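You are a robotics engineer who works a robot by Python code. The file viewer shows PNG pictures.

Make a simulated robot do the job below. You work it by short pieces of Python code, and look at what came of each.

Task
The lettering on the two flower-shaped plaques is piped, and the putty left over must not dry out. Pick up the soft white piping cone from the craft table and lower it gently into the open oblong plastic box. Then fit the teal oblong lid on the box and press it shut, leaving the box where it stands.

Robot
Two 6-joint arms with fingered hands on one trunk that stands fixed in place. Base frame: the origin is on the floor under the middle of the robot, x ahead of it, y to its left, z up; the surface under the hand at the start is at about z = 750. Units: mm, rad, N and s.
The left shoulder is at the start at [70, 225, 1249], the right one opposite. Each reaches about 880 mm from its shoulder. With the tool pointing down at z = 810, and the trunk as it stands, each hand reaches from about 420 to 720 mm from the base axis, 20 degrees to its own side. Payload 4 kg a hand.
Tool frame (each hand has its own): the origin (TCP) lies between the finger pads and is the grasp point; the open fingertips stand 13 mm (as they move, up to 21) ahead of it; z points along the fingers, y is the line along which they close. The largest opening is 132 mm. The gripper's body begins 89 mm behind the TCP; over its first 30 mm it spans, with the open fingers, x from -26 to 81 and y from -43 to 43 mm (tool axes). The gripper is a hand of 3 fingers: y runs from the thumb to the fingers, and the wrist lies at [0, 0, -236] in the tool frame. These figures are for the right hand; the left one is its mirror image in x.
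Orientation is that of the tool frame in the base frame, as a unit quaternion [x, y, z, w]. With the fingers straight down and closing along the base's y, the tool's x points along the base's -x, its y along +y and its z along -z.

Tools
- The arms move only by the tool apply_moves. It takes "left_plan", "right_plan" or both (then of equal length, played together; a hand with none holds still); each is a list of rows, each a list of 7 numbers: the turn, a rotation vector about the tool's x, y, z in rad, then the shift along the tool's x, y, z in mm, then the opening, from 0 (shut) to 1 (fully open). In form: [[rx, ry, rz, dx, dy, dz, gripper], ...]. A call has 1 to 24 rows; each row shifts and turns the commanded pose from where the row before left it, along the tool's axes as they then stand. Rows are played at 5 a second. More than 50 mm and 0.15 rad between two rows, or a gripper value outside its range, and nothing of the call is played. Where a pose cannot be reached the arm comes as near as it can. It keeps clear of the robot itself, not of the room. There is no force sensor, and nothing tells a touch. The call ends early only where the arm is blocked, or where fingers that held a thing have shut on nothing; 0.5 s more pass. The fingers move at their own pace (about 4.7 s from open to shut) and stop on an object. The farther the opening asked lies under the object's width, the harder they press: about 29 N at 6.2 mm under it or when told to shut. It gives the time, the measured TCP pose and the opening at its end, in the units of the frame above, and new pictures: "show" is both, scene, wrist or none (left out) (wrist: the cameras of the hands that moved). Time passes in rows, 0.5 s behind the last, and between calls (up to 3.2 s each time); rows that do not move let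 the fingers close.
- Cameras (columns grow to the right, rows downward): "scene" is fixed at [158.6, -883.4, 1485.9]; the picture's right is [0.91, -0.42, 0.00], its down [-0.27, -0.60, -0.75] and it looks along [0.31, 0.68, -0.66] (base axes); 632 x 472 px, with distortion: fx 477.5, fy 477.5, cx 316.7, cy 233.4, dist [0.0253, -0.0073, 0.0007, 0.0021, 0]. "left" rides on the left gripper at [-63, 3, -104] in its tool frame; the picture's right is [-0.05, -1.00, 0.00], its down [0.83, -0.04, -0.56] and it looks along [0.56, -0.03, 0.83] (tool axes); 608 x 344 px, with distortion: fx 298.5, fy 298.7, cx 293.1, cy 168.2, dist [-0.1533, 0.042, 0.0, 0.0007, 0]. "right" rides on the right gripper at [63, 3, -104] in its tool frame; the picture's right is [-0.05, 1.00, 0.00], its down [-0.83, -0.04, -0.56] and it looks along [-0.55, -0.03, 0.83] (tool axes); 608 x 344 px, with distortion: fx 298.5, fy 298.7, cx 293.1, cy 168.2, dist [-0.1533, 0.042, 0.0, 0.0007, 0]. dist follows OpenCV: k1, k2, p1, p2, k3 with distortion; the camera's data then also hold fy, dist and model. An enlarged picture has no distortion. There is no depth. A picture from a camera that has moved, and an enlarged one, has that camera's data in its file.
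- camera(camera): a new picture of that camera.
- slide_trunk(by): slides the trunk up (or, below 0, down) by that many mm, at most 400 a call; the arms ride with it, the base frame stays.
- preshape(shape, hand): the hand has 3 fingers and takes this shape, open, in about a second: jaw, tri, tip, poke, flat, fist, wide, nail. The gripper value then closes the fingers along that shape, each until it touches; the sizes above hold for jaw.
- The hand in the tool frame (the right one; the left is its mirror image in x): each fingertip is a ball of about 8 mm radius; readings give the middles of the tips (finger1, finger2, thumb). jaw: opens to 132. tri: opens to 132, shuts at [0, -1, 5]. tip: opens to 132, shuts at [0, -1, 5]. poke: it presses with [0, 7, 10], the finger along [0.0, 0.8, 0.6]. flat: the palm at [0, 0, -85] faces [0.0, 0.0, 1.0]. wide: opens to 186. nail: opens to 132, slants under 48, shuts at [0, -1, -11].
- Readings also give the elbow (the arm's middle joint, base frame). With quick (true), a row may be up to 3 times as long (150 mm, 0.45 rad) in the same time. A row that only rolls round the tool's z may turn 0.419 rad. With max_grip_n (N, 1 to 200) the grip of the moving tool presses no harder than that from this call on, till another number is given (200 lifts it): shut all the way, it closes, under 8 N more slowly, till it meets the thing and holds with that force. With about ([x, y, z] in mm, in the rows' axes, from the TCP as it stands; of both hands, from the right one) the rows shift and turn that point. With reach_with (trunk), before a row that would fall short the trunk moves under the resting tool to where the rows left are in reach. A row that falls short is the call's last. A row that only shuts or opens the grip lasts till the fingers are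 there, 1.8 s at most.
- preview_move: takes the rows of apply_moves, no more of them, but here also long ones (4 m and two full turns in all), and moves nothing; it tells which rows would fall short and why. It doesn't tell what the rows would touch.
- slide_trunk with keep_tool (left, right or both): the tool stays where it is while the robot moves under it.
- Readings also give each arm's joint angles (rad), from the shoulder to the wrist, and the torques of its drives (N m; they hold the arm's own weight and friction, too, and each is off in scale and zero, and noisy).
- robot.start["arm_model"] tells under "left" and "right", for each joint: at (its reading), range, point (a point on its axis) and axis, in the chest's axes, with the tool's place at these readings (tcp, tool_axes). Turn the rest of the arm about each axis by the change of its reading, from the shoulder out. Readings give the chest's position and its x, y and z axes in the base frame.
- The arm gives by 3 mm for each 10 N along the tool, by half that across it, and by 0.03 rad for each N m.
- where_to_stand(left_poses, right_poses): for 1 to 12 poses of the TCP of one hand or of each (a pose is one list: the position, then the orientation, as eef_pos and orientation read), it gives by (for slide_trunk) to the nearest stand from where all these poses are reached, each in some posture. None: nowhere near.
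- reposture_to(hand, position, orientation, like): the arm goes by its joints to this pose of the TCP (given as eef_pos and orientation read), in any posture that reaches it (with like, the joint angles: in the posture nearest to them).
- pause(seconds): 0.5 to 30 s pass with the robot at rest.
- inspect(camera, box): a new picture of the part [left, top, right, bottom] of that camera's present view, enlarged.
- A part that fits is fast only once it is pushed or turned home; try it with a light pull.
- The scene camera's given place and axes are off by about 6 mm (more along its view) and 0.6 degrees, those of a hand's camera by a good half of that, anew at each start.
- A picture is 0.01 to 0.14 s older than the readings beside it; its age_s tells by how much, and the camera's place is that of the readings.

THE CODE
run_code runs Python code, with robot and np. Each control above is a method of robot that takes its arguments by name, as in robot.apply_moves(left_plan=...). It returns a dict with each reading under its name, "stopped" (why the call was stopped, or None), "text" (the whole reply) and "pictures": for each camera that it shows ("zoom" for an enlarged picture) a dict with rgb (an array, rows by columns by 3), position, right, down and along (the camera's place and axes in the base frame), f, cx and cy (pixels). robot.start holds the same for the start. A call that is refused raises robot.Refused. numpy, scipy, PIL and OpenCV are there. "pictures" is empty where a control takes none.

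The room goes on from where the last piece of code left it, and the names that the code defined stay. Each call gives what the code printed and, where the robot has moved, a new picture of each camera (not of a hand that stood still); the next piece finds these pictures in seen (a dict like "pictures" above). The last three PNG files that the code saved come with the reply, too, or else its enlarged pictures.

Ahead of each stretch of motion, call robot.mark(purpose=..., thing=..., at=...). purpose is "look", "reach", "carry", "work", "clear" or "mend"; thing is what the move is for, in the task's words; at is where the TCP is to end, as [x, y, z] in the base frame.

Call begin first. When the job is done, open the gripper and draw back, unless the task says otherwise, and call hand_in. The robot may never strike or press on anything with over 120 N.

Request:
begin()

```text
The code runs in /workdir/runs/start0.
clock: 0.0
left_eef_pos: [659.5, 225.5, 1027.7]
left_orientation: [0.0, 1.0, 0.0, -0.001]
left_gripper_width: 131.9
left_shape: jaw
left_fingertips: [[-12.0, 74.7, 5.2], [12.4, 73.6, 5.2], [0.3, -75.5, 4.3]]
left_joint angles: [2.204, 0.0, 0.0, 1.182, -0.002, -1.004, 1.573]
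left_joint torques: [20.13, -0.44, -0.31, -8.09, 0.0, -0.11, 0.15]
left_elbow: [347.2, 224.0, 1417.6]
right_eef_pos: [658.7, -224.8, 940.6]
right_orientation: [0.0, 1.0, 0.0, -0.001]
right_gripper_width: 131.8
right_shape: jaw
right_fingertips: [[12.6, 73.5, 4.3], [-12.9, 73.8, 4.4], [-0.2, -74.7, 4.0]]
right_joint angles: [2.035, 0.0, 0.0, 1.152, 0.0, -0.866, -1.571]
right_joint torques: [12.9, 1.25, 1.16, -4.75, 0.26, -0.27, -0.04]
right_elbow: [372.2, -224.8, 1365.0]
trunk travel left (down, up): [-782.0, 58.0]
chest position: [24.1, 0.1, 1249.0]
chest axes: [[0.9998, 0.0, -0.0194], [0.0, 1.0, 0.0], [0.0194, 0.0, 0.9998]]
at 0 s; pictures: scene, right, left
```

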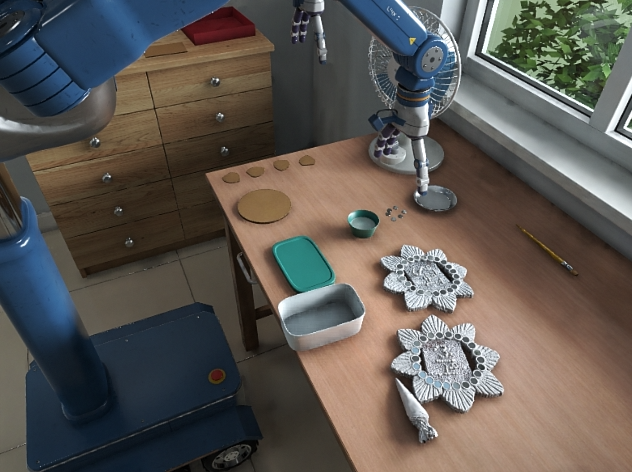

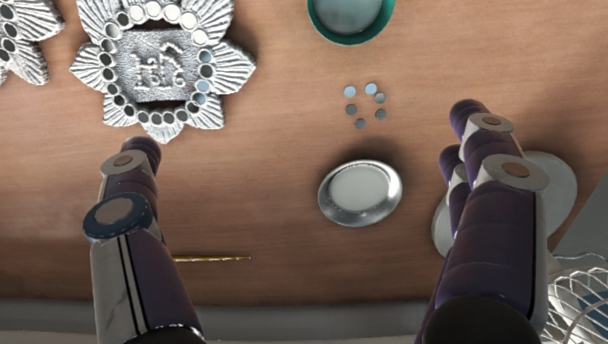

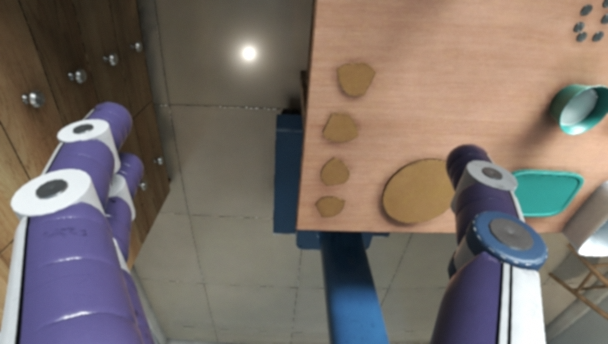

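```python
import cv2, json
from PIL import Image
print(robot.start.keys())
for k,v in robot.start['pictures'].items():
    print(k,{a:b for a,b in v.items() if a!='rgb'})
print(robot.start['arm_model'])
Z={}
for n,b in dict(box=[265,270,380,356],lid=[255,225,355,300],cone=[365,365,475,447]).items():
    r=robot.inspect(camera='scene',box=b)
    Z[n]=r['pictures']['zoom']
    print({a:b for a,b in Z[n].items() if a!='rgb'},Z[n]['rgb'].shape)
    Image.fromarray(Z[n]['rgb']).save(n+'.png')
```

```text
dict_keys(['stopped', 'text', 'clock', 'left_eef_pos', 'left_orientation', 'left_gripper_width', 'left_shape', 'left_fingertips', 'left_joint angles', 'left_joint torques', 'left_elbow', 'right_eef_pos', 'right_orientation', 'right_gripper_width', 'right_shape', 'right_fingertips', 'right_joint angles', 'right_joint torques', 'right_elbow', 'trunk travel left (down, up)', 'chest position', 'chest axes', 'pictures', 'arm_model'])
scene {'position': array([ 158.6, -883.4, 1485.9]), 'right': array([ 0.9091, -0.4166,  0.    ]), 'down': array([-0.2747, -0.5994, -0.7518]), 'along': array([ 0.3132,  0.6835, -0.6594]), 'f': 477.5, 'cx': 316.7, 'cy': 233.4, 'fy': 477.5, 'dist': array([ 0.0253, -0.0073,  0.0007,  0.0021,  0.    ]), 'model': 'radial', 'age_s': 0.118}
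right {'position': array([ 596. , -222.4, 1042.4]), 'right': array([ 5.290e-02,  9.986e-01, -5.000e-04]), 'down': array([ 0.8311, -0.0437,  0.5544]), 'along': array([ 0.5536, -0.0297, -0.8323]), 'f': 298.5, 'cx': 293.1, 'cy': 168.2, 'fy': 298.7, 'dist': array([-0.1533,  0.042 ,  0.    ,  0.0007,  0.    ]), 'model': 'radial', 'age_s': 0.116}
left {'position': array([ 722.9,  228.5, 1128.6]), 'right': array([ 5.280e-02, -9.986e-01, -1.000e-04]), 'down': array([-0.8299, -0.044 ,  0.5561]), 'along': array([-0.5553, -0.0293, -0.8311]), 'f': 298.5, 'cx': 293.1, 'cy': 168.2, 'fy': 298.7, 'dist': array([-0.1533,  0.042 ,  0.    ,  0.0007,  0.    ]), 'model': 'radial', 'age_s': 0.114}
{'left': {'at': [2.20418, 0.0, 0.0, 1.18229, -0.00087, -1.00339, 1.57202], 'range': [[-1.15192, 2.96706], [-0.40143, 2.56563], [0.0, 0.0], [0.03491, 2.51327], [-2.86234, 2.86234], [-2.00713, 2.00713], [-3.00197, 3.00197]], 'point': [[45.8, 155.0, 1.3], [45.8, 225.0, 1.3], [122.7, 225.0, 60.1], [320.3, 225.0, 173.4], [423.1, 225.0, 148.0], [609.4, 225.0, 38.9], [611.5, 225.0, -16.0]], 'axis': [[0.0, -1.0, 0.0], [-0.6073, 0.0, 0.7944], [0.0, 0.0, 0.0], [0.0, 1.0, 0.0], [-0.863, 0.0, 0.5051], [-0.0005, -1.0, -0.0008], [-0.0379, -0.0008, 0.9993]], 'slides': [False, False, False, False, False, False, False], 'tcp': [618.3, 225.2, -197.2], 'tool_axes': [[-0.9993, -0.0007, -0.0379], [-0.0007, 1.0, 0.0008], [0.0379, 0.0008, -0.9993]]}, 'right': {'at': [2.03505, 0.0, 0.0, 1.15157, 0.0, -0.86551, -1.5708], 'range': [[-1.15192, 2.96706], [-0.40143, 2.56563], [0.0, 0.0], [0.03491, 2.51327], [-2.86234, 2.86234], [-2.00713, 2.00713], [-3.00197, 3.00197]], 'point': [[45.8, -155.0, 1.3], [45.8, -225.0, 1.3], [131.5, -225.0, 46.3], [345.3, -225.0, 124.7], [443.6, -225.0, 85.4], [613.1, -225.0, -48.4], [615.1, -225.0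, -103.3]], 'axis': [[0.0, -1.0, 0.0], [0.4649, 0.0, -0.8854], [0.0, 0.0, 0.0], [0.0, 1.0, 0.0], [0.785, 0.0, -0.6195], [0.0, -1.0, 0.0], [0.0372, 0.0, -0.9993]], 'slides': [False, False, False, False, False, False, False], 'tcp': [621.9, -225.0, -284.5], 'tool_axes': [[-0.9993, 0.0, -0.0372], [0.0, 1.0, 0.0], [0.0372, 0.0, -0.9993]]}}
{'position': array([ 158.6, -883.4, 1485.9]), 'right': array([ 0.9091, -0.4166,  0.    ]), 'down': array([-0.2747, -0.5994, -0.7518]), 'along': array([ 0.3132,  0.6835, -0.6594]), 'f': 2625.8, 'cx': 284.4, 'cy': -200.9, 'age_s': 0.118} (472, 632, 3)
{'position': array([ 158.6, -883.4, 1485.9]), 'right': array([ 0.9091, -0.4166,  0.    ]), 'down': array([-0.2747, -0.5994, -0.7518]), 'along': array([ 0.3132,  0.6835, -0.6594]), 'f': 3008.5, 'cx': 389.9, 'cy': 52.8, 'age_s': 0.118} (472, 632, 3)
{'position': array([ 158.6, -883.4, 1485.9]), 'right': array([ 0.9091, -0.4166,  0.    ]), 'down': array([-0.2747, -0.5994, -0.7518]), 'along': array([ 0.3132,  0.6835, -0.6594]), 'f': 2759.6, 'cx': -276.2, 'cy': -755.1, 'age_s': 0.118} (472, 632, 3)
at 0 s; pictures: box.png, lid.png, cone.png
```

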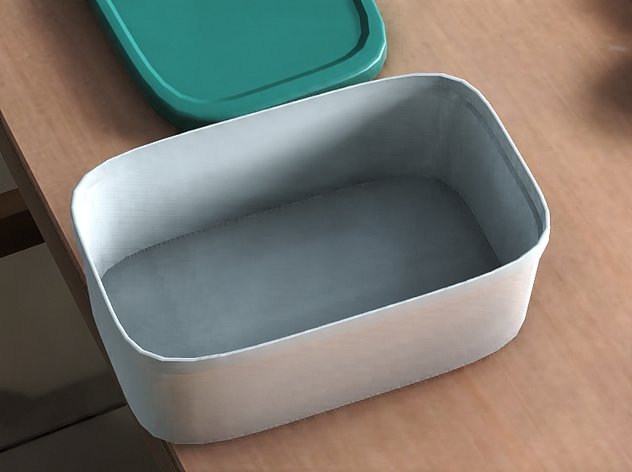

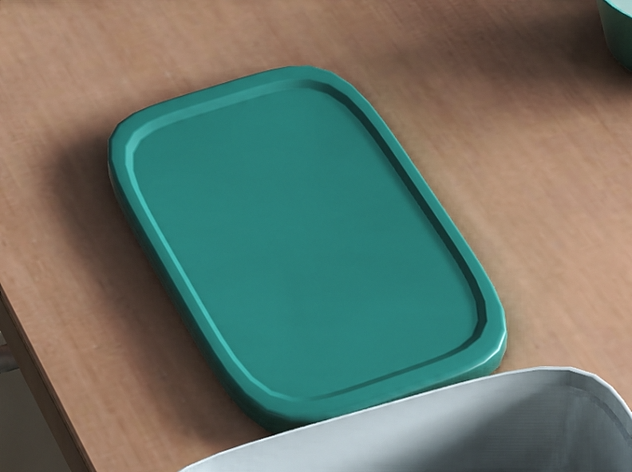

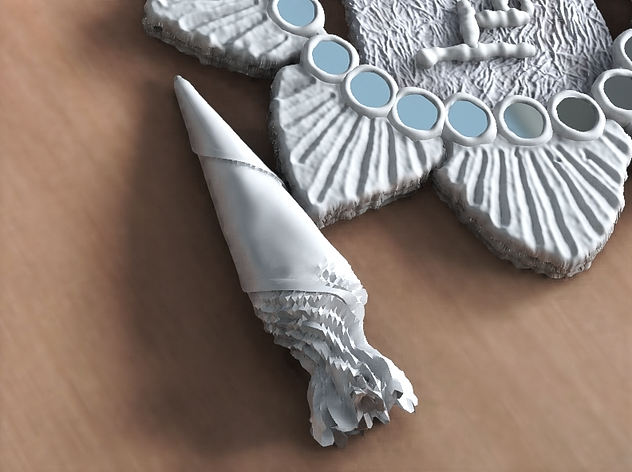

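```python
from scipy.spatial.transform import Rotation as Rot
from scipy.optimize import least_squares
def Rc(p): return np.array([p['right'],p['down'],p['along']],float)
def ray(p,u,v):
    fy=p.get('fy',p['f'])
    if 'dist' in p:
        K=np.array([[p['f'],0,p['cx']],[0,fy,p['cy']],[0,0,1.]])
        q=cv2.undistortPointsIter(np.array([[[u,v]]],float),K,np.array(p['dist'],float),None,None,(3,100,1e-10))[0,0]
    else: q=[(u-p['cx'])/p['f'],(v-p['cy'])/fy]
    d=Rc(p).T@np.array([q[0],q[1],1]); return d/np.linalg.norm(d)
def onz(p,u,v,z):
    d=ray(p,u,v); o=np.array(p['position'],float); return o+d*(z-o[2])/d[2]
def proj(p,X):
    X=np.atleast_2d(np.array(X,float)); c=(X-p['position'])@Rc(p).T
    x=c[:,0]/c[:,2]; y=c[:,1]/c[:,2]
    if 'dist' in p:
        k1,k2,p1,p2,k3=p['dist']; r2=x*x+y*y; s=1+k1*r2+k2*r2**2+k3*r2**3
        x,y=x*s+2*p1*x*y+p2*(r2+2*x*x), y*s+p1*(r2+2*y*y)+2*p2*x*y
    return np.c_[x*p['f']+p['cx'], y*p.get('fy',p['f'])+p['cy']]
def tri(obs):
    A=np.zeros((3,3));b=np.zeros(3);L=[]
    for p,u,v in obs:
        d=ray(p,u,v);M=np.eye(3)-np.outer(d,d);A+=M;b+=M@p['position'];L.append((M,p['position']))
    X=np.linalg.solve(A,b); return X,[round(float(np.linalg.norm(M@(X-o))),1) for M,o in L]
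np.set_printoptions(precision=3,suppress=True,linewidth=150)
def zoom(cam,box,name):
    r=robot.inspect(camera=cam,box=box); Z[name]=r['pictures']['zoom']; Image.fromarray(Z[name]['rgb']).save(name+'.png'); return Z[name]
S0=robot.start['pictures']
zoom('left',[478,130,608,280],'l_lid')
zoom('scene',[340,190,420,250],'s_cup')
zoom('right',[290,0,420,140],'r_cup')
print('cone', onz(Z['cone'],178,77,755), onz(Z['cone'],303,288,768), onz(Z['cone'],362,425,765))
print('lid',[onz(Z['lid'],*q,760) for q in [(115,125),(315,68),(505,345),(275,418)]])
print('box bottom',[onz(Z['box'],*q,750) for q in [(190,443),(490,352)]])
for z in (800,810,820): print('box top',[onz(Z['box'],*q,z) for q in [(80,180),(455,78),(547,238),(145,355)]])
```

```text
cone [ 472.045 -525.249  755.   ] [ 463.064 -602.277  768.   ] [ 456.965 -640.259  765.   ]
lid [array([ 398.129, -125.633,  760.   ]), array([ 475.119, -127.241,  760.   ]), array([ 477.041, -279.478,  760.   ]), array([ 395.648, -277.42 ,  760.   ])]
box bottom [array([ 344.507, -402.405,  750.   ]), array([ 452.474, -411.219,  750.   ])]
box top [array([ 339.421, -321.992,  800.   ]), array([ 476.927, -333.413,  800.   ]), array([ 471.556, -410.169,  800.   ]), array([ 331.869, -398.471,  800.   ])]
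box top [array([ 336.785, -330.177,  810.   ]), array([ 472.286, -341.431,  810.   ]), array([ 466.993, -417.068,  810.   ]), array([ 329.343, -405.541,  810.   ])]
box top [array([ 334.148, -338.362,  820.   ]), array([ 467.645, -349.45 ,  820.   ]), array([ 462.431, -423.968,  820.   ]), array([ 326.817, -412.611,  820.   ])]
at 0 s; pictures: l_lid.png, s_cup.png, r_cup.png
```

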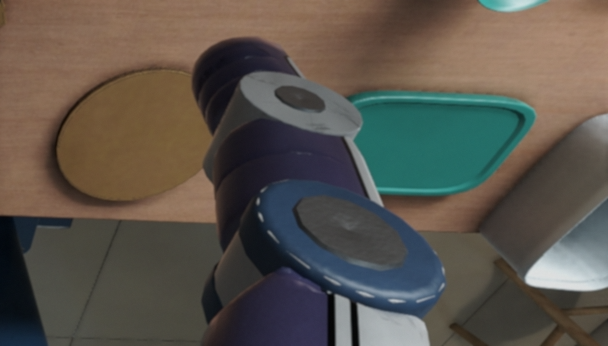

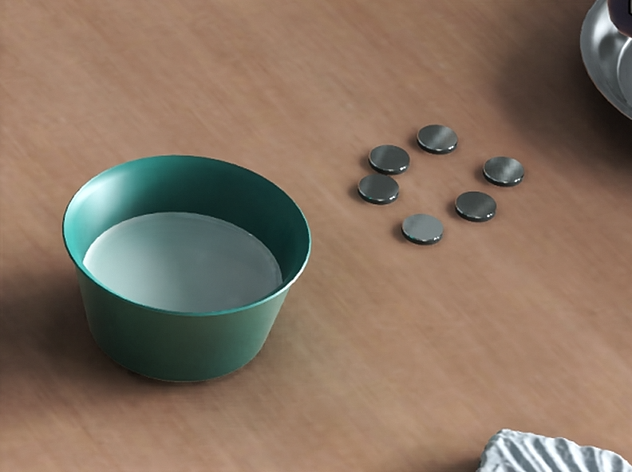

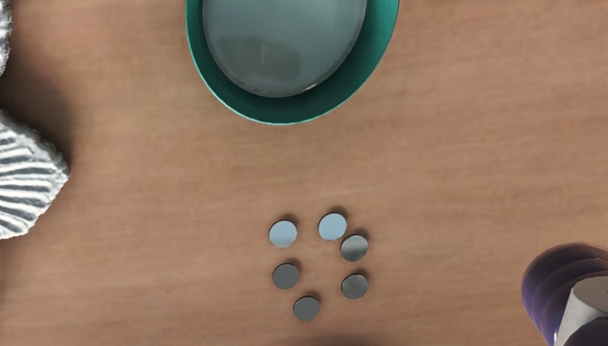

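```python
sp=[(422,228),(378,187),(389,158),(437,138),(503,169),(475,205)]
rp=[(283,233),(332,226),(354,248),(354,286),(306,308),(286,276)]
for a,b in zip(sp,rp):
    print(tri([(Z['s_cup'],*a),(Z['r_cup'],*b)]), onz(Z['s_cup'],*a,752), onz(Z['r_cup'],*b,752))
zoom('left',[528,0,608,60],'l_mir')
zoom('left',[290,50,470,240],'l_cards')
zoom('scene',[200,140,330,230],'s_cards')
```

```text
(array([ 687.346, -172.583,  772.144]), [4.5, 4.5]) [ 697.369 -151.732  752.   ] [ 698.835 -170.645  752.   ]
(array([ 684.266, -153.022,  774.369]), [5.0, 5.0]) [ 695.47  -128.842  752.   ] [ 696.813 -149.342  752.   ]
(array([ 693.463, -143.682,  775.876]), [5.0, 5.0]) [ 706.11  -117.793  752.   ] [ 707.399 -138.579  752.   ]
(array([ 709.807, -142.941,  777.987]), [4.3, 4.3]) [ 725.167 -115.369  752.   ] [ 725.727 -136.537  752.   ]
(array([ 720.203, -162.463,  776.711]), [3.5, 3.5]) [ 735.638 -137.4    752.   ] [ 735.719 -157.875  752.   ]
(array([ 705.902, -171.039,  773.817]), [4.0, 4.0]) [ 718.137 -148.967  752.   ] [ 719.145 -168.188  752.   ]
at 0 s; pictures: l_mir.png, l_cards.png, s_cards.png
```

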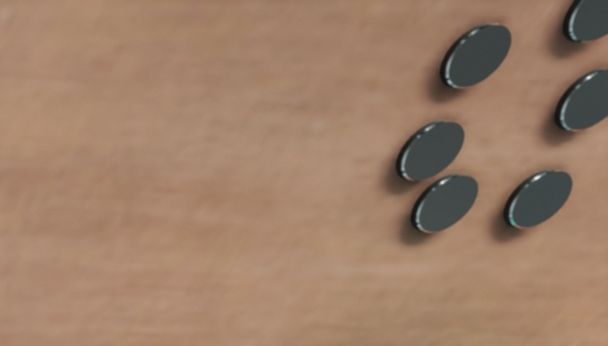

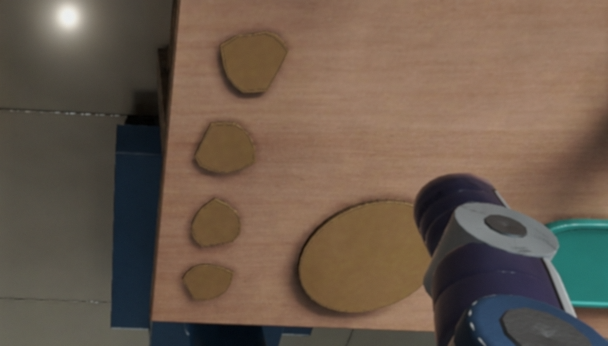

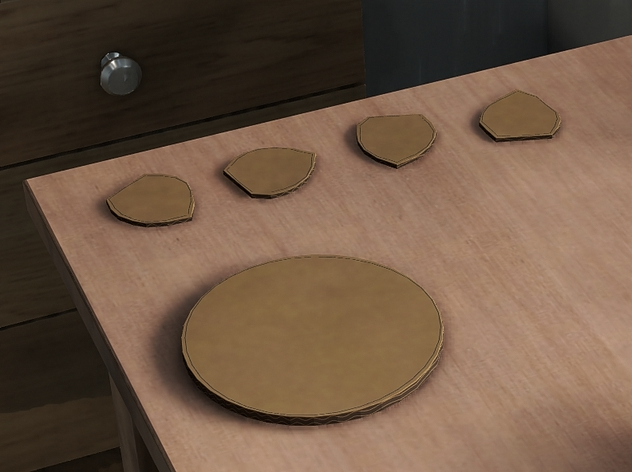

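```python
lp=[(540,198),(446,203),(431,150),(476,56)]
for a,b,c in zip(sp,rp,lp):
    print(tri([(Z['l_mir'],*c),(Z['r_cup'],*b)]),tri([(Z['l_mir'],*c),(Z['s_cup'],*a)]), onz(Z['l_mir'],*c,752))
for a,c in zip([(25,180),(152,198),(271,170),(396,138),(519,116)],[(152,321),(208,281),(215,223),(225,147),(253,62)]):
    print(tri([(Z['l_cards'],*c),(Z['s_cards'],*a)]), onz(Z['l_cards'],*c,752),onz(Z['s_cards'],*a,752))
def Rdown(yaw_deg):
    return Rot.from_euler('z',yaw_deg,degrees=True)*Rot.from_quat([0,1,0,0])
for pos in ([462,-600,770],[400,-385,780],[436,-220,765]):
  for yaw in (-180,-135,-95,-45,-5,45,85,135):
    r=robot.where_to_stand(right_poses=[pos+list(Rdown(yaw).as_quat())]); print(pos,yaw,r['text'][:200])
```

```text
(array([ 699.09 , -171.059,  753.298]), [0.7, 0.7]) (array([ 696.166, -160.52 ,  760.661]), [4.6, 4.6]) [ 699.645 -172.862  752.   ]
(array([ 697.003, -149.684,  752.884]), [0.5, 0.5]) (array([ 693.922, -138.544,  761.21 ]), [4.7, 4.7]) [ 697.391 -150.846  752.   ]
(array([ 707.717, -138.848,  752.524]), [0.5, 0.5]) (array([ 704.417, -127.593,  761.262]), [4.7, 4.7]) [ 708.158 -139.647  752.   ]
(array([ 726.482, -136.726,  752.081]), [0.8, 0.8]) (array([ 723.054, -125.153,  761.419]), [4.5, 4.5]) [ 727.171 -137.271  752.   ]
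(array([336.839, 205.349, 759.166]), [8.7, 8.7]) [340.352 200.884 752.   ] [334.339 228.467 752.   ]
(array([395.76 , 155.275, 762.113]), [9.7, 9.7]) [398.018 149.327 752.   ] [393.755 181.83  752.   ]
(array([464.161, 157.11 , 761.371]), [9.0, 9.0]) [467.124 151.448 752.   ] [462.769 180.57  752.   ]
(array([539.35 , 158.957, 762.094]), [8.8, 8.8]) [542.987 153.096 752.   ] [538.687 181.708 752.   ]
(array([610.073, 148.716, 765.453]), [8.0, 8.0]) [613.467 142.103 752.   ] [612.131 173.545 752.   ]
[462, -600, 770] -180 by: -200.0
[462, -600, 770] -135 by: -200.0
[462, -600, 770] -95 by: -200.0
[462, -600, 770] -45 by: -200.0
[462, -600, 770] -5 by: -200.0
[462, -600, 770] 45 by: -200.0
[462, -600, 770] 85 by: -200.0
[462, -600, 770] 135 by: -200.0
[400, -385, 780] -180 by: 0.0
[400, -385, 780] -135 by: 0.0
[400, -385, 780] -95 by: 0.0
[400, -385, 780] -45 by: 0.0
[400, -385, 780] -5 by: 0.0
[400, -385, 780] 45 by: 0.0
[400, -385, 780] 85 by: 0.0
[400, -385, 780] 135 by: 0.0
[436, -220, 765] -180 by: 0.0
[436, -220, 765] -135 by: 0.0
[436, -220, 765] -95 by: 0.0
[436, -220, 765] -45 by: 0.0
[436, -220, 765] -5 by: 0.0
[436, -220, 765] 45 by: 0.0
[436, -220, 765] 85 by: 0.0
[436, -220, 765] 135 by: 0.0
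at 0 s; pictures: scene
```

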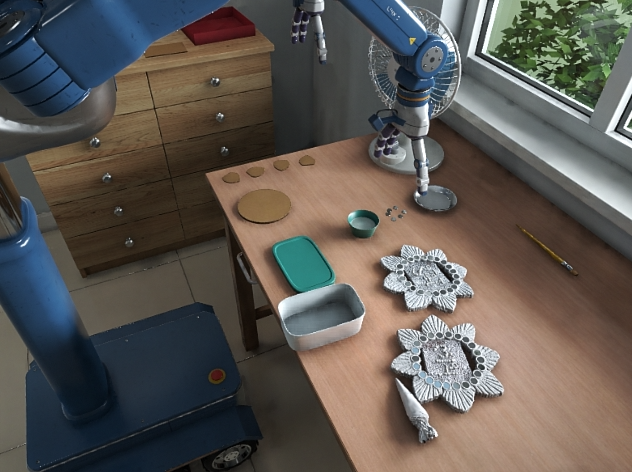

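```python
zoom('right',[60,0,270,150],'r_pl')
zoom('scene',[378,238,478,318],'s_pl')
zoom('scene',[350,80,470,210],'s_hand')
```

```text
at 0 s; pictures: r_pl.png, s_pl.png, s_hand.png
```

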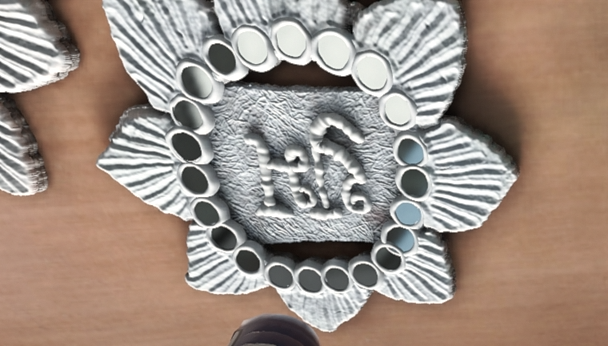

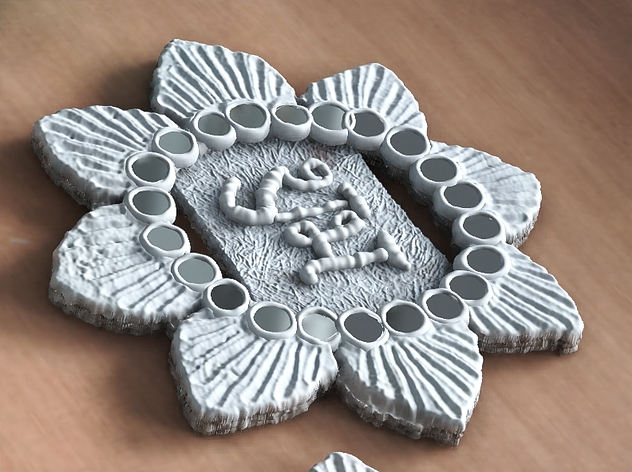

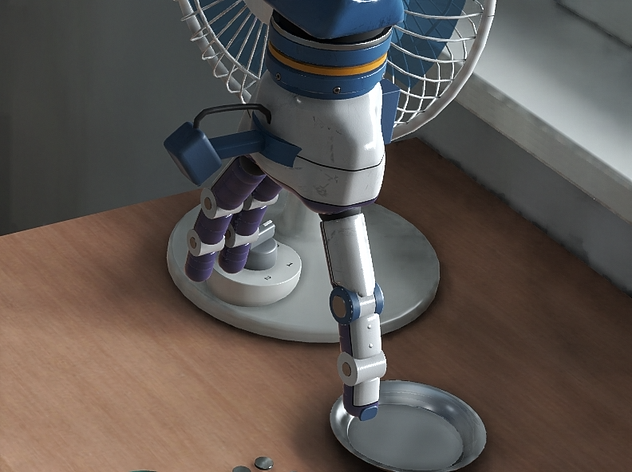

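```python
for k in Z: Z[k]['cam']={'l':'left','r':'right'}.get(k[0] if k[1]=='_' else 's','scene')
for k in S0: S0[k]['cam']=k
pl=[((401,239),(330,117)),((407,213),(291,114)),((413,182),(248,115)),((409,150),(212,124)),((398,109),(174,141)),((372,72),(150,168)),((332,49),(149,202)),((290,41),(164,239)),((251,46),(196,270)),((221,58),(227,296)),((199,82),(272,320)),((189,114),(320,327)),((186,146),(362,327)),((195,180),(405,318)),((206,212),(443,305)),((223,237),(467,287)),((248,261),(484,260)),((281,275),(481,226)),((310,279),(463,195)),((337,277),(438,170)),((364,275),(407,142)),((388,257),(367,123))]
T=[] # tracks: (obs, kind, value)
for a,b in pl[::2]: T.append(([(Z['r_pl'],*a),(Z['s_pl'],*b)],None,None))
for i in range(6):
    o=[(Z['s_cup'],*sp[i]),(Z['r_cup'],*rp[i])]
    if i<4:o.append((Z['l_mir'],*lp[i]))
    T.append((o,'z',2))
for a,c,h in zip([(25,180),(152,198),(271,170),(396,138),(519,116)],[(152,321),(208,281),(215,223),(225,147),(253,62)],[0,3,3,3,3]):
    T.append(([(Z['l_cards'],*c),(Z['s_cards'],*a)],'z',h))
st=robot.start
R0=Rot.from_quat(st['right_orientation'])
for t,uv in zip(st['right_fingertips'],[(198,268),(232,260),(360,404)]):
    X=np.array(st['right_eef_pos'])+R0.apply(t); print(proj(Z['s_hand'],X),uv)
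    T.append(([(Z['s_hand'],*uv)],'X',X))
CAL={c:np.zeros(6) for c in ('scene','right','left')}
def cor(p,cal=None):
    c=(cal or CAL)[p['cam']]; R=Rc(p); q=dict(p)
    q['position']=np.array(p['position'])+R.T@c[3:]
    R2=Rot.from_rotvec(c[:3]).as_matrix()@R
    q['right'],q['down'],q['along']=R2
    return q
def bundle():
    X0=[t[2] if t[1]=='X' else tri([(cor(p),u,v) for p,u,v in t[0]])[0] for t in T]
    x0=np.r_[CAL['scene'],CAL['right'],CAL['left'],750,np.ravel(X0)]
    def f(x):
        cal=dict(scene=x[:6],right=x[6:12],left=x[12:18]); res=[x[:6]/[.01,.01,.01,6,6,10],x[6:12]/[.005,.005,.005,3,3,4],x[12:18]/[.005,.005,.005,3,3,4],[(x[18]-750)/4]]
        cache={}
        for t,X in zip(T,x[19:].reshape(-1,3)):
            for p,u,v in t[0]:
                if id(p) not in cache: cache[id(p)]=cor(p,cal)
                q=cache[id(p)]
                res.append((proj(q,X)[0]-[u,v])/p['f']/(0.0006 if p['cam']=='scene' else 0.003))
            if t[1]=='z': res.append([(X[2]-x[18]-t[2])/1.0])
            if t[1]=='X': res.append((X-t[2])/1.5)
        return np.concatenate(res)
    s=least_squares(f,x0,x_scale='jac'); x=s.x
    CAL.update(scene=x[:6],right=x[6:12],left=x[12:18]); print('cost',s.cost,len(s.fun),'table',x[18]); 
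    for k in CAL: print(k,np.degrees(CAL[k][:3]),CAL[k][3:])
    return x[19:].reshape(-1,3)
XX=bundle(); print(XX[:11,2])
c=cor(Z['cone']);print('cone', onz(c,178,77,755), onz(c,303,288,768), onz(c,362,425,765),'petal',onz(c,318,225,752),onz(c,275,75,765))
c=cor(Z['lid']);print('lid',[onz(c,*q,760) for q in [(115,125),(315,68),(505,345),(275,418)]])
c=cor(Z['box']);print('box bottom',[onz(c,*q,750) for q in [(190,443),(490,352)]])
for z in (800,810,820): print('box top',[onz(c,*q,z) for q in [(80,180),(455,78),(547,238),(145,355)]])
```

```text
[[214.373 284.011]] (198, 268)
[[251.626 274.212]] (232, 260)
[[378.519 416.239]] (360, 404)
cost 5.354008659444458 141 table 751.484860304604
scene [ 0.42  -0.577  0.023] [1.163 0.569 5.337]
right [ 0.098 -0.056  0.151] [ 0.508  2.153 -2.954]
left [-0.106  0.034 -0.054] [-0.891 -0.112  0.113]
[761.849 763.085 762.752 762.774 762.329 760.218 761.384 761.599 761.545 761.817 762.705]
cone [ 476.847 -534.726  755.   ] [ 467.596 -610.676  768.   ] [ 461.431 -648.227  765.   ] petal [ 489.064 -590.509  752.   ] [ 498.65  -550.836  765.   ]
lid [array([ 405.077, -142.147,  760.   ]), array([ 481.082, -144.015,  760.   ]), array([ 482.52 , -292.986,  760.   ]), array([ 402.011, -290.599,  760.   ])]
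box bottom [array([ 350.918, -413.052,  750.   ]), array([ 457.842, -422.278,  750.   ])]
box top [array([ 345.953, -334.044,  800.   ]), array([ 481.905, -345.875,  800.   ]), array([ 476.37 , -421.208,  800.   ]), array([ 338.125, -409.021,  800.   ])]
box top [array([ 343.244, -342.058,  810.   ]), array([ 477.202, -353.715,  810.   ]), array([ 471.748, -427.944,  810.   ]), array([ 335.53 , -415.936,  810.   ])]
box top [array([ 340.534, -350.072,  820.   ]), array([ 472.499, -361.556,  820.   ]), array([ 467.126, -434.68 ,  820.   ]), array([ 332.935, -422.85 ,  820.   ])]
at 0 s; pictures: none, as the robot has not moved
```

```python
def ortho(p,z,xr,yr,s=4,name=None,grid=20):
    q=cor(p)
    xs=np.arange(xr[0],xr[1],1/s); ys=np.arange(yr[1],yr[0],-1/s)
    X,Y=np.meshgrid(xs,ys); uv=proj(q,np.c_[X.ravel(),Y.ravel(),np.full(X.size,z)]).astype(np.float32)
    im=cv2.remap(np.ascontiguousarray(p['rgb']),uv[:,0].reshape(X.shape),uv[:,1].reshape(X.shape),cv2.INTER_CUBIC)
    if grid:
        ov=im.copy()
        for x in range(int(np.ceil(xr[0]/grid)*grid),int(xr[1]),grid):
            u=int((x-xr[0])*s); cv2.line(ov,(u,0),(u,im.shape[0]),(255,255,0),1); cv2.putText(im,str(x),(u+2,12),0,.4,(255,255,0)); cv2.putText(ov,str(x),(u+2,12),0,.4,(255,255,0))
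        for y in range(int(np.ceil(yr[0]/grid)*grid),int(yr[1]),grid):
            v=int((yr[1]-y)*s); cv2.line(ov,(0,v),(im.shape[1],v),(255,255,0),1); cv2.putText(im,str(y),(2,v-2),0,.4,(255,255,0)); cv2.putText(ov,str(y),(2,v-2),0,.4,(255,255,0))
        im=cv2.addWeighted(im,.7,ov,.3,0)
    if name: Image.fromarray(im).save(name)
    return im
ortho(Z['cone'],764,(410,550),(-680,-510),name='o1.png')
ortho(Z['box'],810,(310,500),(-460,-310),name='o2.png')
ortho(Z['lid'],760,(370,520),(-320,-120),name='o3.png')
state=dict(robot.start)
cmd=dict(p=np.array(st['right_eef_pos']),R=Rot.from_quat(st['right_orientation']),g=1.0)
def rows_for(poses,start=None):
    p,R=(start or (cmd['p'],cmd['R'])); rows=[]
    for p2,R2,g in poses:
        rows.append([*map(float,(R.inv()*R2).as_rotvec()),*map(float,R.inv().apply(np.array(p2,float)-p)),float(g)]); p,R=np.array(p2,float),R2
    return rows
for yaw in (-98,):
    print(robot.preview_move(right_plan=rows_for([([520,-340,950],Rdown(yaw),.7),([470,-560,880],Rdown(yaw),.5),([468,-605,810],Rdown(yaw),.5),([468,-605,767],Rdown(yaw),.5)]))['text'])
for y2 in (-5,-185):
  print(robot.where_to_stand(right_poses=[[468,-605,765]+list(Rdown(-98).as_quat()),[406,-385,900]+list(Rdown(y2).as_quat()),[406,-385,770]+list(Rdown(y2).as_quat()),[442,-217,880]+list(Rdown(-90).as_quat())])['text'])
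```

```text
every row is in reach
right fingertips at the last pose, as now bent (base frame): [[544.0, -604.0, 761.0], [540.0, -627.0, 761.0], [394.0, -595.0, 761.0]]
by: -100.0
by: -100.0
at 0 s; pictures: scene, o1.png, o2.png, o3.png
```

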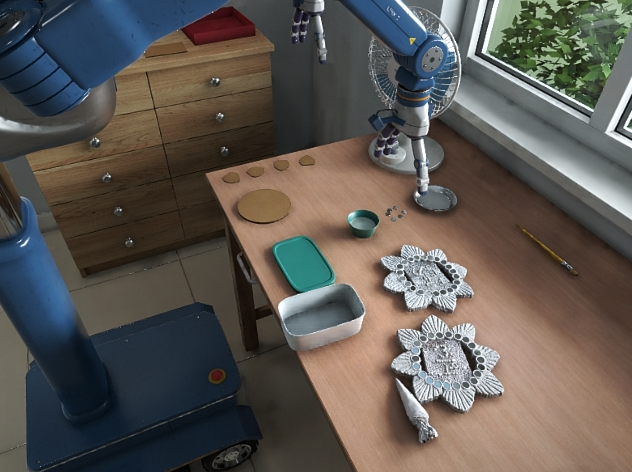

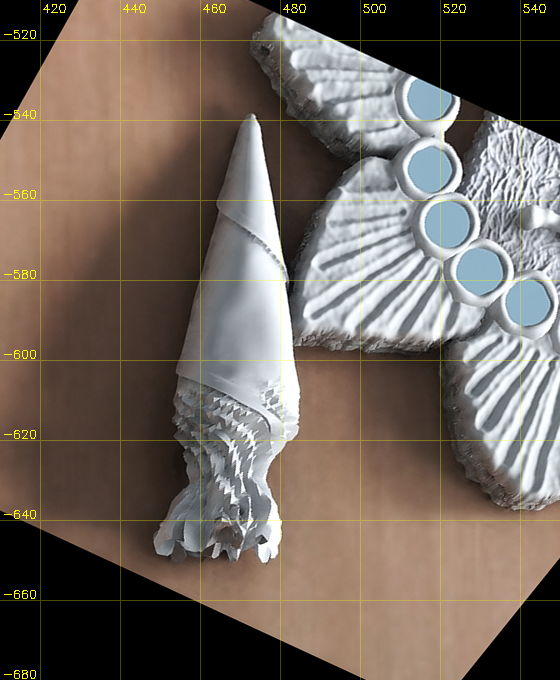

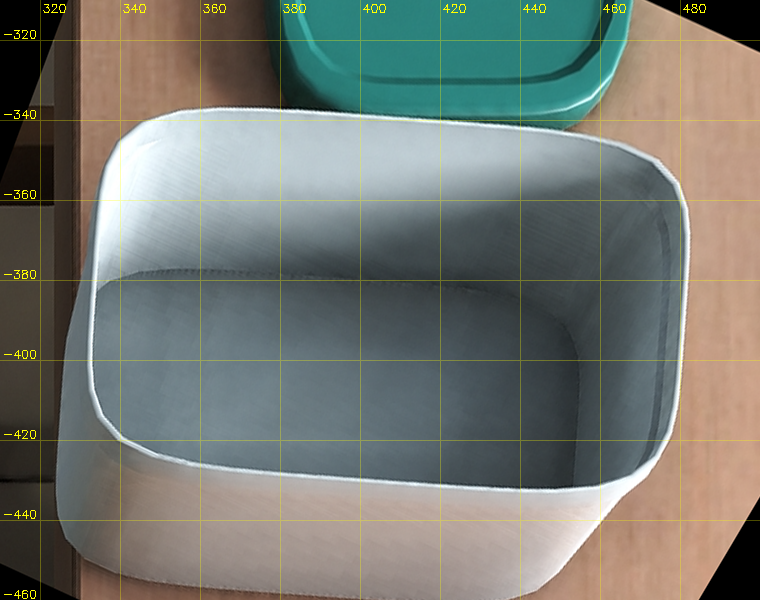

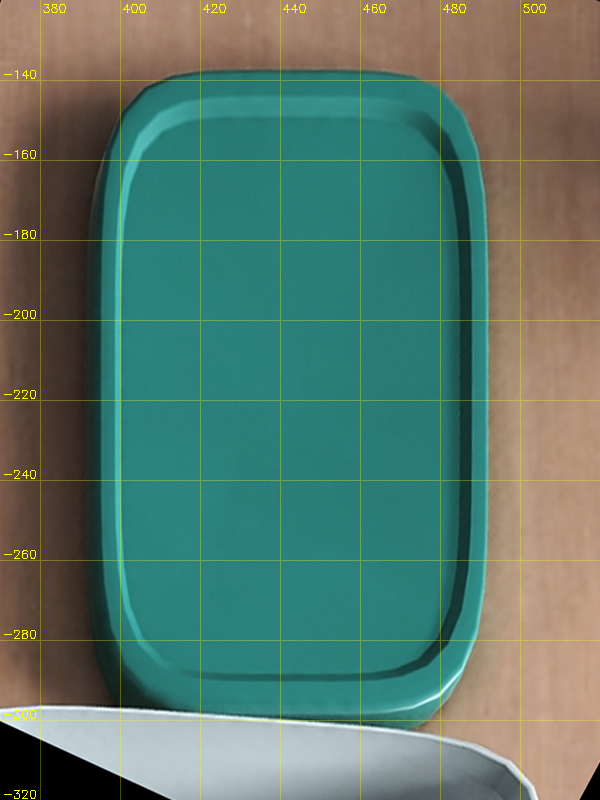

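```python
from scipy.spatial.transform import Slerp
from scipy.interpolate import PchipInterpolator
def ease(n,a=0.25):
    t=(np.arange(n)+.5)/n; v=np.minimum(1,np.minimum(t,1-t)/a); return np.cumsum(v)/v.sum()
def path(pts,R1=None,g1=None,n=10,rs=(0,1),gs=(0,1),a=.25):
    P=np.array([cmd['p']]+[np.array(p,float) for p in pts]); d=np.r_[0,np.cumsum(np.maximum(np.linalg.norm(np.diff(P,axis=0),axis=1),1e-6))]
    f=PchipInterpolator(d/d[-1],P); R1=cmd['R'] if R1 is None else R1; g1=cmd['g'] if g1 is None else g1
    sl=Slerp([0,1],Rot.concatenate([cmd['R'],R1])); u=lambda s,r:float(np.clip((s-r[0])/(r[1]-r[0]),0,1))
    return [(f(min(s,1)),sl(u(s,rs)),cmd['g']+(g1-cmd['g'])*u(s,gs)) for s in ease(n,a)]
LOG=[]
def play(poses,**kw):
    global last
    r=robot.apply_moves(right_plan=rows_for(poses),**kw); last=r; LOG.append(r)
    cmd.update(p=np.array(poses[-1][0],float),R=poses[-1][1],g=poses[-1][2])
    print('stopped',r['stopped'],'cmd',cmd['p'],'meas',r['right_eef_pos'],'rot err deg',np.degrees((Rot.from_quat(r['right_orientation'])*cmd['R'].inv()).as_rotvec()),'w',r['right_gripper_width'])
    print(' tips',r['right_fingertips'],'q',r['right_joint angles'],'tau',r['right_joint torques'])
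    return r
ps=path([[482,-565,875]],Rdown(-97),56/132,n=16,a=.2)
print(robot.preview_move(right_plan=rows_for(ps))['text'])
robot.mark(purpose='reach',thing='soft white piping cone',at=[467,-614,772])
r=play(ps); print(r['text'])
```

```text
every row is in reach
right fingertips at the last pose, as now bent (base frame): [[557.0, -562.0, 870.0], [554.0, -586.0, 870.0], [407.0, -556.0, 870.0]]
stopped None cmd [ 482. -565.  875.] meas [483.7, -563.9, 875.7] rot err deg [ 0.228 -0.257  0.353] w 55.3
 tips [[12.3, 35.5, 6.9], [-12.2, 35.9, 5.8], [0.0, -36.9, 3.8]] q [2.203, 0.96, 0.0, 1.37, -0.763, -0.742, -0.134] tau [8.05, -5.99, 0.96, -3.35, 0.28, -0.35, -0.06]
clock: 4.3
left_eef_pos: [659.1, 225.5, 1028.0]
left_orientation: [0.001, 1.0, 0.001, -0.002]
left_gripper_width: 131.9
left_shape: jaw
left_fingertips: [[-12.0, 74.7, 5.2], [12.4, 73.6, 5.2], [0.3, -75.5, 4.3]]
left_joint angles: [2.201, 0.0, 0.0, 1.176, -0.002, -1.009, 1.573]
left_joint torques: [19.85, -0.62, 0.22, -8.48, -0.05, -0.1, 0.14]
left_elbow: [346.7, 224.2, 1416.1]
right_eef_pos: [483.7, -563.9, 875.7]
right_orientation: [0.747, 0.665, 0.003, 0.0]
right_gripper_width: 55.3
right_shape: jaw
right_fingertips: [[12.3, 35.5, 6.9], [-12.2, 35.9, 5.8], [0.0, -36.9, 3.8]]
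right_joint angles: [2.203, 0.96, 0.0, 1.37, -0.763, -0.742, -0.134]
right_joint torques: [8.05, -5.99, 0.96, -3.35, 0.28, -0.35, -0.06]
right_elbow: [239.4, -491.6, 1335.5]
right joints allow a turn about the tool's z of: [3.142, -2.793]
trunk travel left (down, up): [-782.0, 58.0]
chest position: [23.9, 1.4, 1249.3]
chest axes: [[0.9998, 0.0, -0.0191], [0.0, 1.0, 0.0], [0.0191, 0.0, 0.9998]]
at 4 s; pictures: scene, right
```

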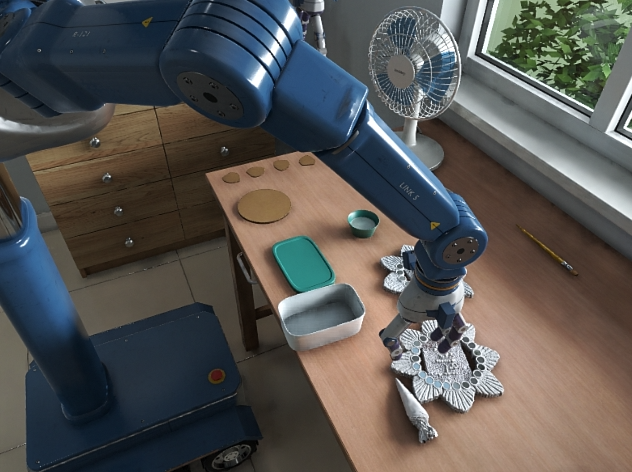

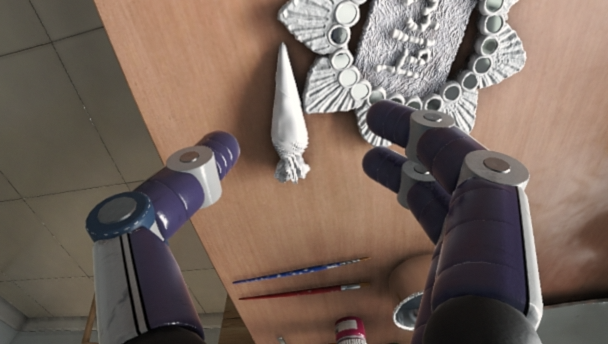

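```python
def zoom(cam,box,name):
    r=robot.inspect(camera=cam,box=box); Z[name]=r['pictures']['zoom']; Z[name]['cam']=cam; Image.fromarray(Z[name]['rgb']).save(name+'.png'); return Z[name]
P1=dict(seen['right']);P1['cam']='right'
z=zoom('right',[200,25,420,195],'r_cone')
ortho(z,763,(410,550),(-680,-510),name='o1.png')
zoom('scene',[365,275,485,375],'s_hand2')
```

```text
at 4 s; pictures: r_cone.png, o1.png, s_hand2.png
```

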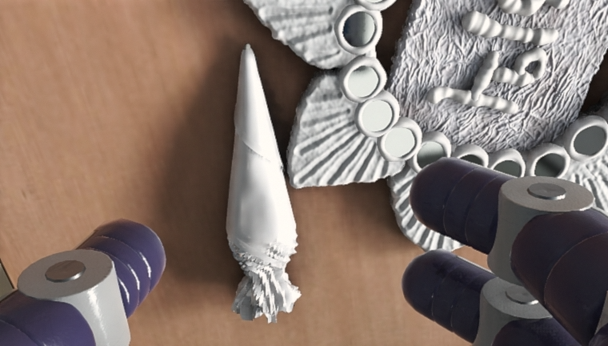

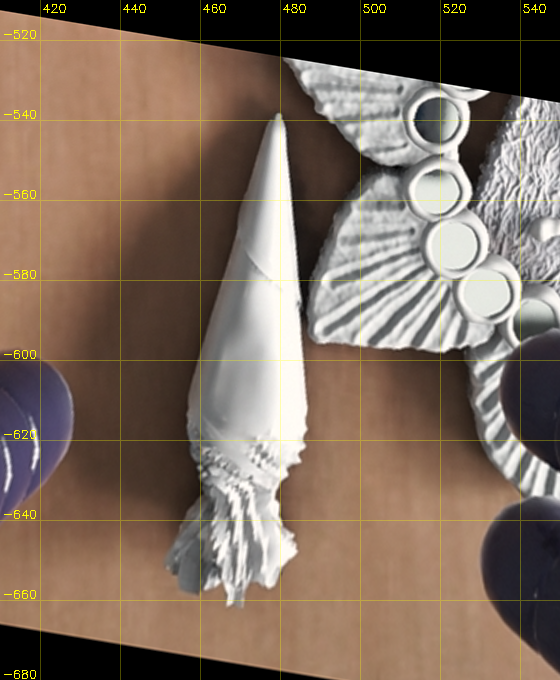

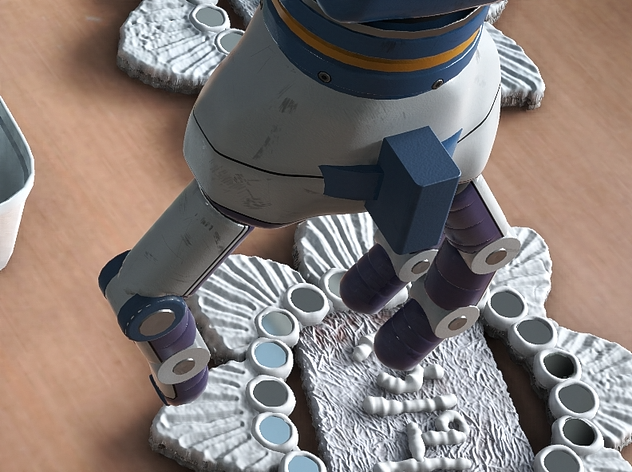

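```python
def tool_onx(p,u,v,x,rd):
    q=cor(p);R=Rot.from_quat(rd['right_orientation']); o=R.inv().apply(q['position']-np.array(rd['right_eef_pos'])); d=R.inv().apply(ray(q,u,v)); return o+d*(x-o[0])/d[0]
for a,b in [((363,79),(329,57)),((377,115),(370,88)),((399,141),(418,111)),((359,29),(296,10))]:
    T.append(([(Z['r_cone'],*a),(Z['cone'],*b)],None,None))
Rr=Rot.from_quat(last['right_orientation'])
for t,uv in zip(last['right_fingertips'],[(363,291),(398,347),(183,382)]):
    X=np.array(last['right_eef_pos'])+Rr.apply(t); print(proj(cor(Z['s_hand2']),X),uv)
    T.append(([(Z['s_hand2'],*uv)],'X',X))
T.append(([(Z['r_cone'],248,45),(Z['cone'],178,77)],None,None))
XX=bundle(); print(XX[-8:])
for n,uv,x in [('th d',(190,158),10),('th m',(117,209),12),('f d',(433,116),22),('f m',(497,164),22)]: print(n,tool_onx(P1,*uv,x,last))
for n,uv,x in [('th d',(183,366),-10),('th m',(156,322),-12),('f d',(458,324),-22),('f m',(497,257),-22)]: print(n,tool_onx(Z['s_hand2'],*uv,x,last))
for n,uv,x in [('th d',(123,161),10),('th m',(115,211),12),('f d',(491,121),22),('f m',(514,170),22)]: print('open',n,tool_onx(S0['right'],*uv,x,st))
# rounded-rect fit of the box rim
def sd(P,cx,cy,th,L,W,r):
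    c,s=np.cos(th),np.sin(th); x=(P[:,0]-cx)*c+(P[:,1]-cy)*s; y=-(P[:,0]-cx)*s+(P[:,1]-cy)*c
    qx=np.abs(x)-L/2+r; qy=np.abs(y)-W/2+r
    return np.hypot(np.maximum(qx,0),np.maximum(qy,0))+np.minimum(np.maximum(qx,qy),0)-r
rim_s=[(72,205),(80,180),(103,162),(140,146),(200,128),(300,99),(380,79),(415,73),(445,75),(470,87),(495,115),(525,168),(546,207),(549,235),(535,253),(500,270),(400,304),(300,335),(230,355),(195,362),(160,361),(135,350),(113,320),(90,270)]
rim_l=[(526,280),(533,288),(550,290),(580,289),(598,286),(535,258),(560,229),(590,197)]
for zz in (795,800,805,810,815):
    A=np.array([onz(cor(Z['box']),*q,zz) for q in rim_s]);B=np.array([onz(cor(Z['l_lid']),*q,zz) for q in rim_l])
    s=least_squares(lambda x:sd(A,*x),[410,-380,-.07,150,92,22]); print(zz,s.x,np.std(s.fun),sd(B,*s.x))
ortho(Z['r_cone'],765,(410,550),(-680,-510),name='o1.png');ortho(Z['cone'],765,(410,550),(-680,-510),name='o2.png');ortho(Z['box'],752,(320,510),(-450,-300),name='o3.png');
```

```text
[[365.949 298.317]] (363, 291)
[[405.142 356.384]] (398, 347)
[[182.569 382.773]] (183, 382)
cost 8.980068419633533 176 table 752.12648922461
scene [ 0.544 -0.539  0.055] [ 1.322 -0.38  -0.493]
right [ 0.106 -0.048  0.227] [-2.587  2.016 -6.25 ]
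left [-0.01  -0.058 -0.06 ] [ 0.279  1.327 -0.041]
[[ 516.531 -554.99   763.867]
 [ 520.98  -569.011  764.828]
 [ 529.315 -580.924  764.48 ]
 [ 516.39  -537.651  764.239]
 [ 520.834 -555.612  869.323]
 [ 517.689 -579.099  870.345]
 [ 447.202 -561.33   870.917]
 [ 476.01  -537.934  755.33 ]]
th d [ 10.    -42.221 -15.653]
th m [ 12.    -55.67  -46.329]
f d [ 22.     47.122 -12.838]
f m [ 22.     53.014 -44.745]
th d [-10.    -43.476 -18.946]
th m [-12.    -57.3   -50.837]
f d [-22.     45.911 -17.406]
f m [-22.     52.236 -49.366]
open th d [ 10.    -68.084 -16.661]
open th m [ 12.    -54.248 -47.678]
open f d [ 22.     65.317 -20.035]
open f m [ 22.     55.019 -49.049]
795 [ 410.832 -376.334   -0.074  152.145   92.908   25.797] 0.5380402390207935 [  8.461  17.546  18.174  19.483  22.621 -16.534 -14.449 -10.492]
800 [ 409.016 -380.005   -0.074  151.045   92.236   25.61 ] 0.5341499136830419 [ 2.783 11.192 11.811  8.445  8.804 -7.017 -1.436  2.462]
805 [ 407.201 -383.676   -0.074  149.945   91.564   25.424] 0.5302595883473502 [ 2.98   5.26   5.448  1.043 -3.311  6.032 11.577 15.416]
810 [ 405.385 -387.347   -0.074  148.845   90.892   25.237] 0.5263692630091645 [  9.878   4.777  -0.808  -5.252 -10.672  19.13   24.59   28.37 ]
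815 [ 403.57  -391.018   -0.074  147.744   90.221   25.051] 0.5224789376762816 [ 20.613  11.012  -1.237 -11.547 -16.882  32.229  37.603  41.324]
at 4 s; pictures: o1.png, o2.png, o3.png
```

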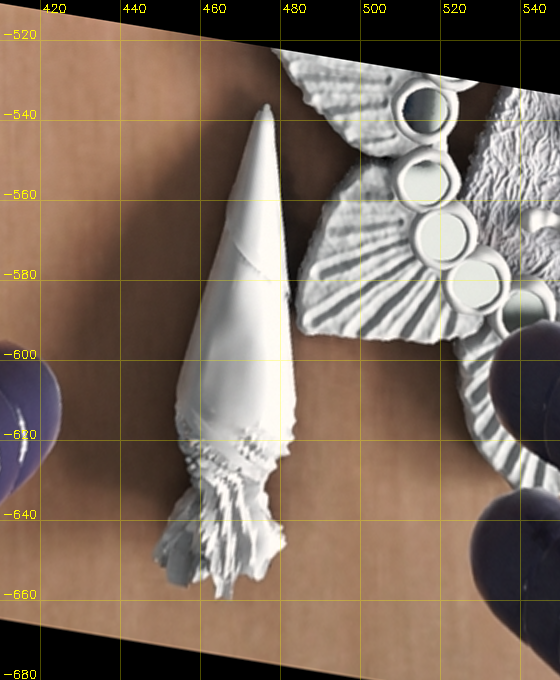

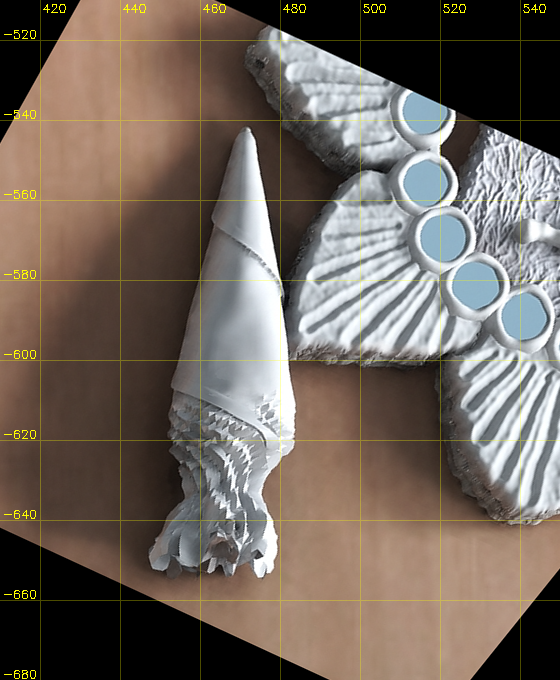

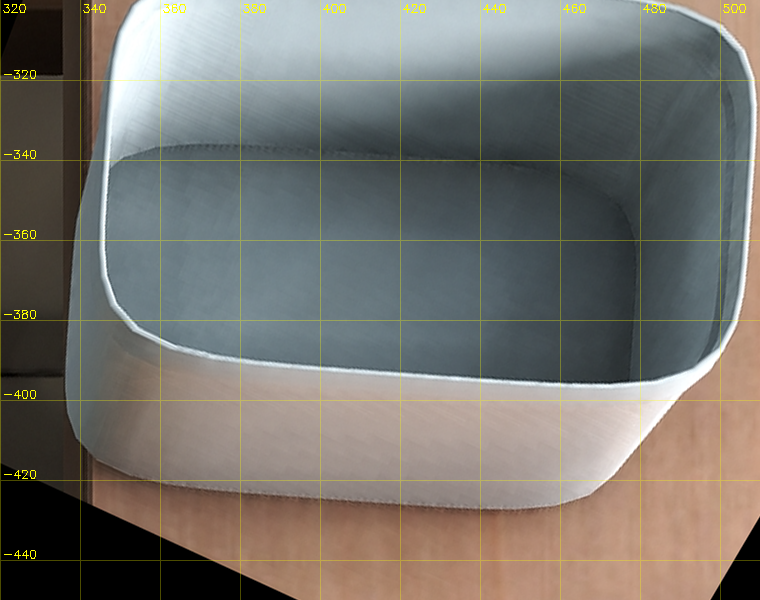

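```python
zoom('right',[60,115,260,275],'r_th');zoom('right',[350,85,560,235],'r_fi');zoom('scene',[372,305,482,365],'s_hand3')
rd55=last
```

```text
at 4 s; pictures: r_th.png, r_fi.png, s_hand3.png
```

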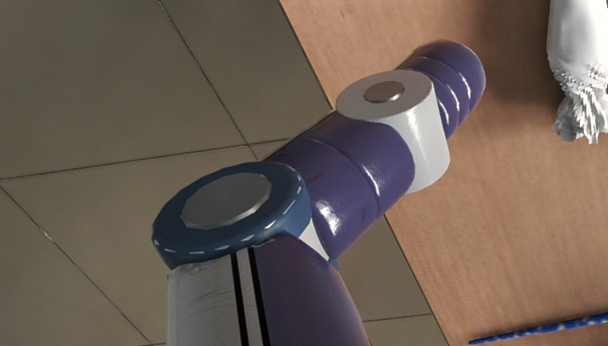

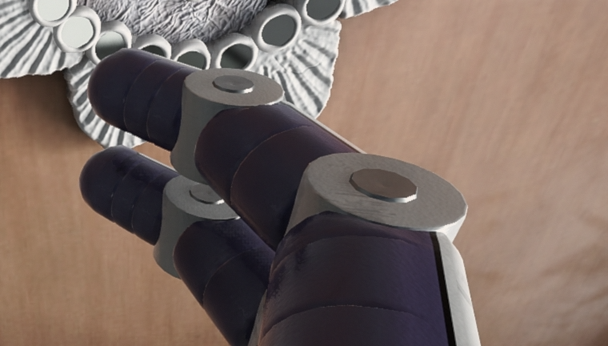

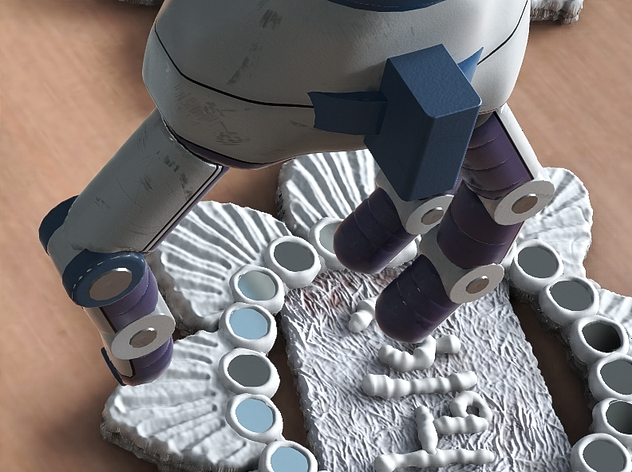

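```python
robot.mark(purpose='reach',thing='soft white piping cone',at=[467,-628,775])
r=play(path([[468,-620,832],[465.8,-628.2,802]],Rdown(-96),44/132,n=7,a=.3))
zoom('right',[170,20,430,230],'r_c2');zoom('scene',[360,350,480,455],'s_c2')
for k in ('r_c2','s_c2'):
    im=Z[k]['rgb'].copy(); Rr=Rot.from_quat(r['right_orientation'])
    for t in r['right_fingertips']:
        X=np.array(r['right_eef_pos'])+Rr.apply(t)
        for dz,c in ((0,(0,255,0)),(-27,(255,0,0))):
            u=proj(cor(Z[k]),X+[0,0,dz])[0]; cv2.circle(im,(int(u[0]),int(u[1])),4,c,-1)
    u=proj(cor(Z[k]),[466.8,-627.5,768])[0]; cv2.circle(im,(int(u[0]),int(u[1])),4,(0,0,255),-1)
    Image.fromarray(im).save(k+'.png')
ortho(Z['r_c2'],767,(410,550),(-680,-510),name='o1.png');
```

```text
stopped None cmd [ 465.8 -628.2  802. ] meas [466.3, -625.9, 801.9] rot err deg [ 0.383 -0.426 -0.   ] w 43.7
 tips [[12.1, 30.4, 5.1], [-12.3, 30.1, 4.9], [-0.2, -31.2, 4.0]] q [1.806, 0.906, 0.0, 1.023, -0.251, -0.702, -0.597] tau [8.75, -1.31, 0.47, -4.35, 0.25, -0.32, 0.03]
at 6 s; pictures: scene, right, r_c2.png, s_c2.png, o1.png
```

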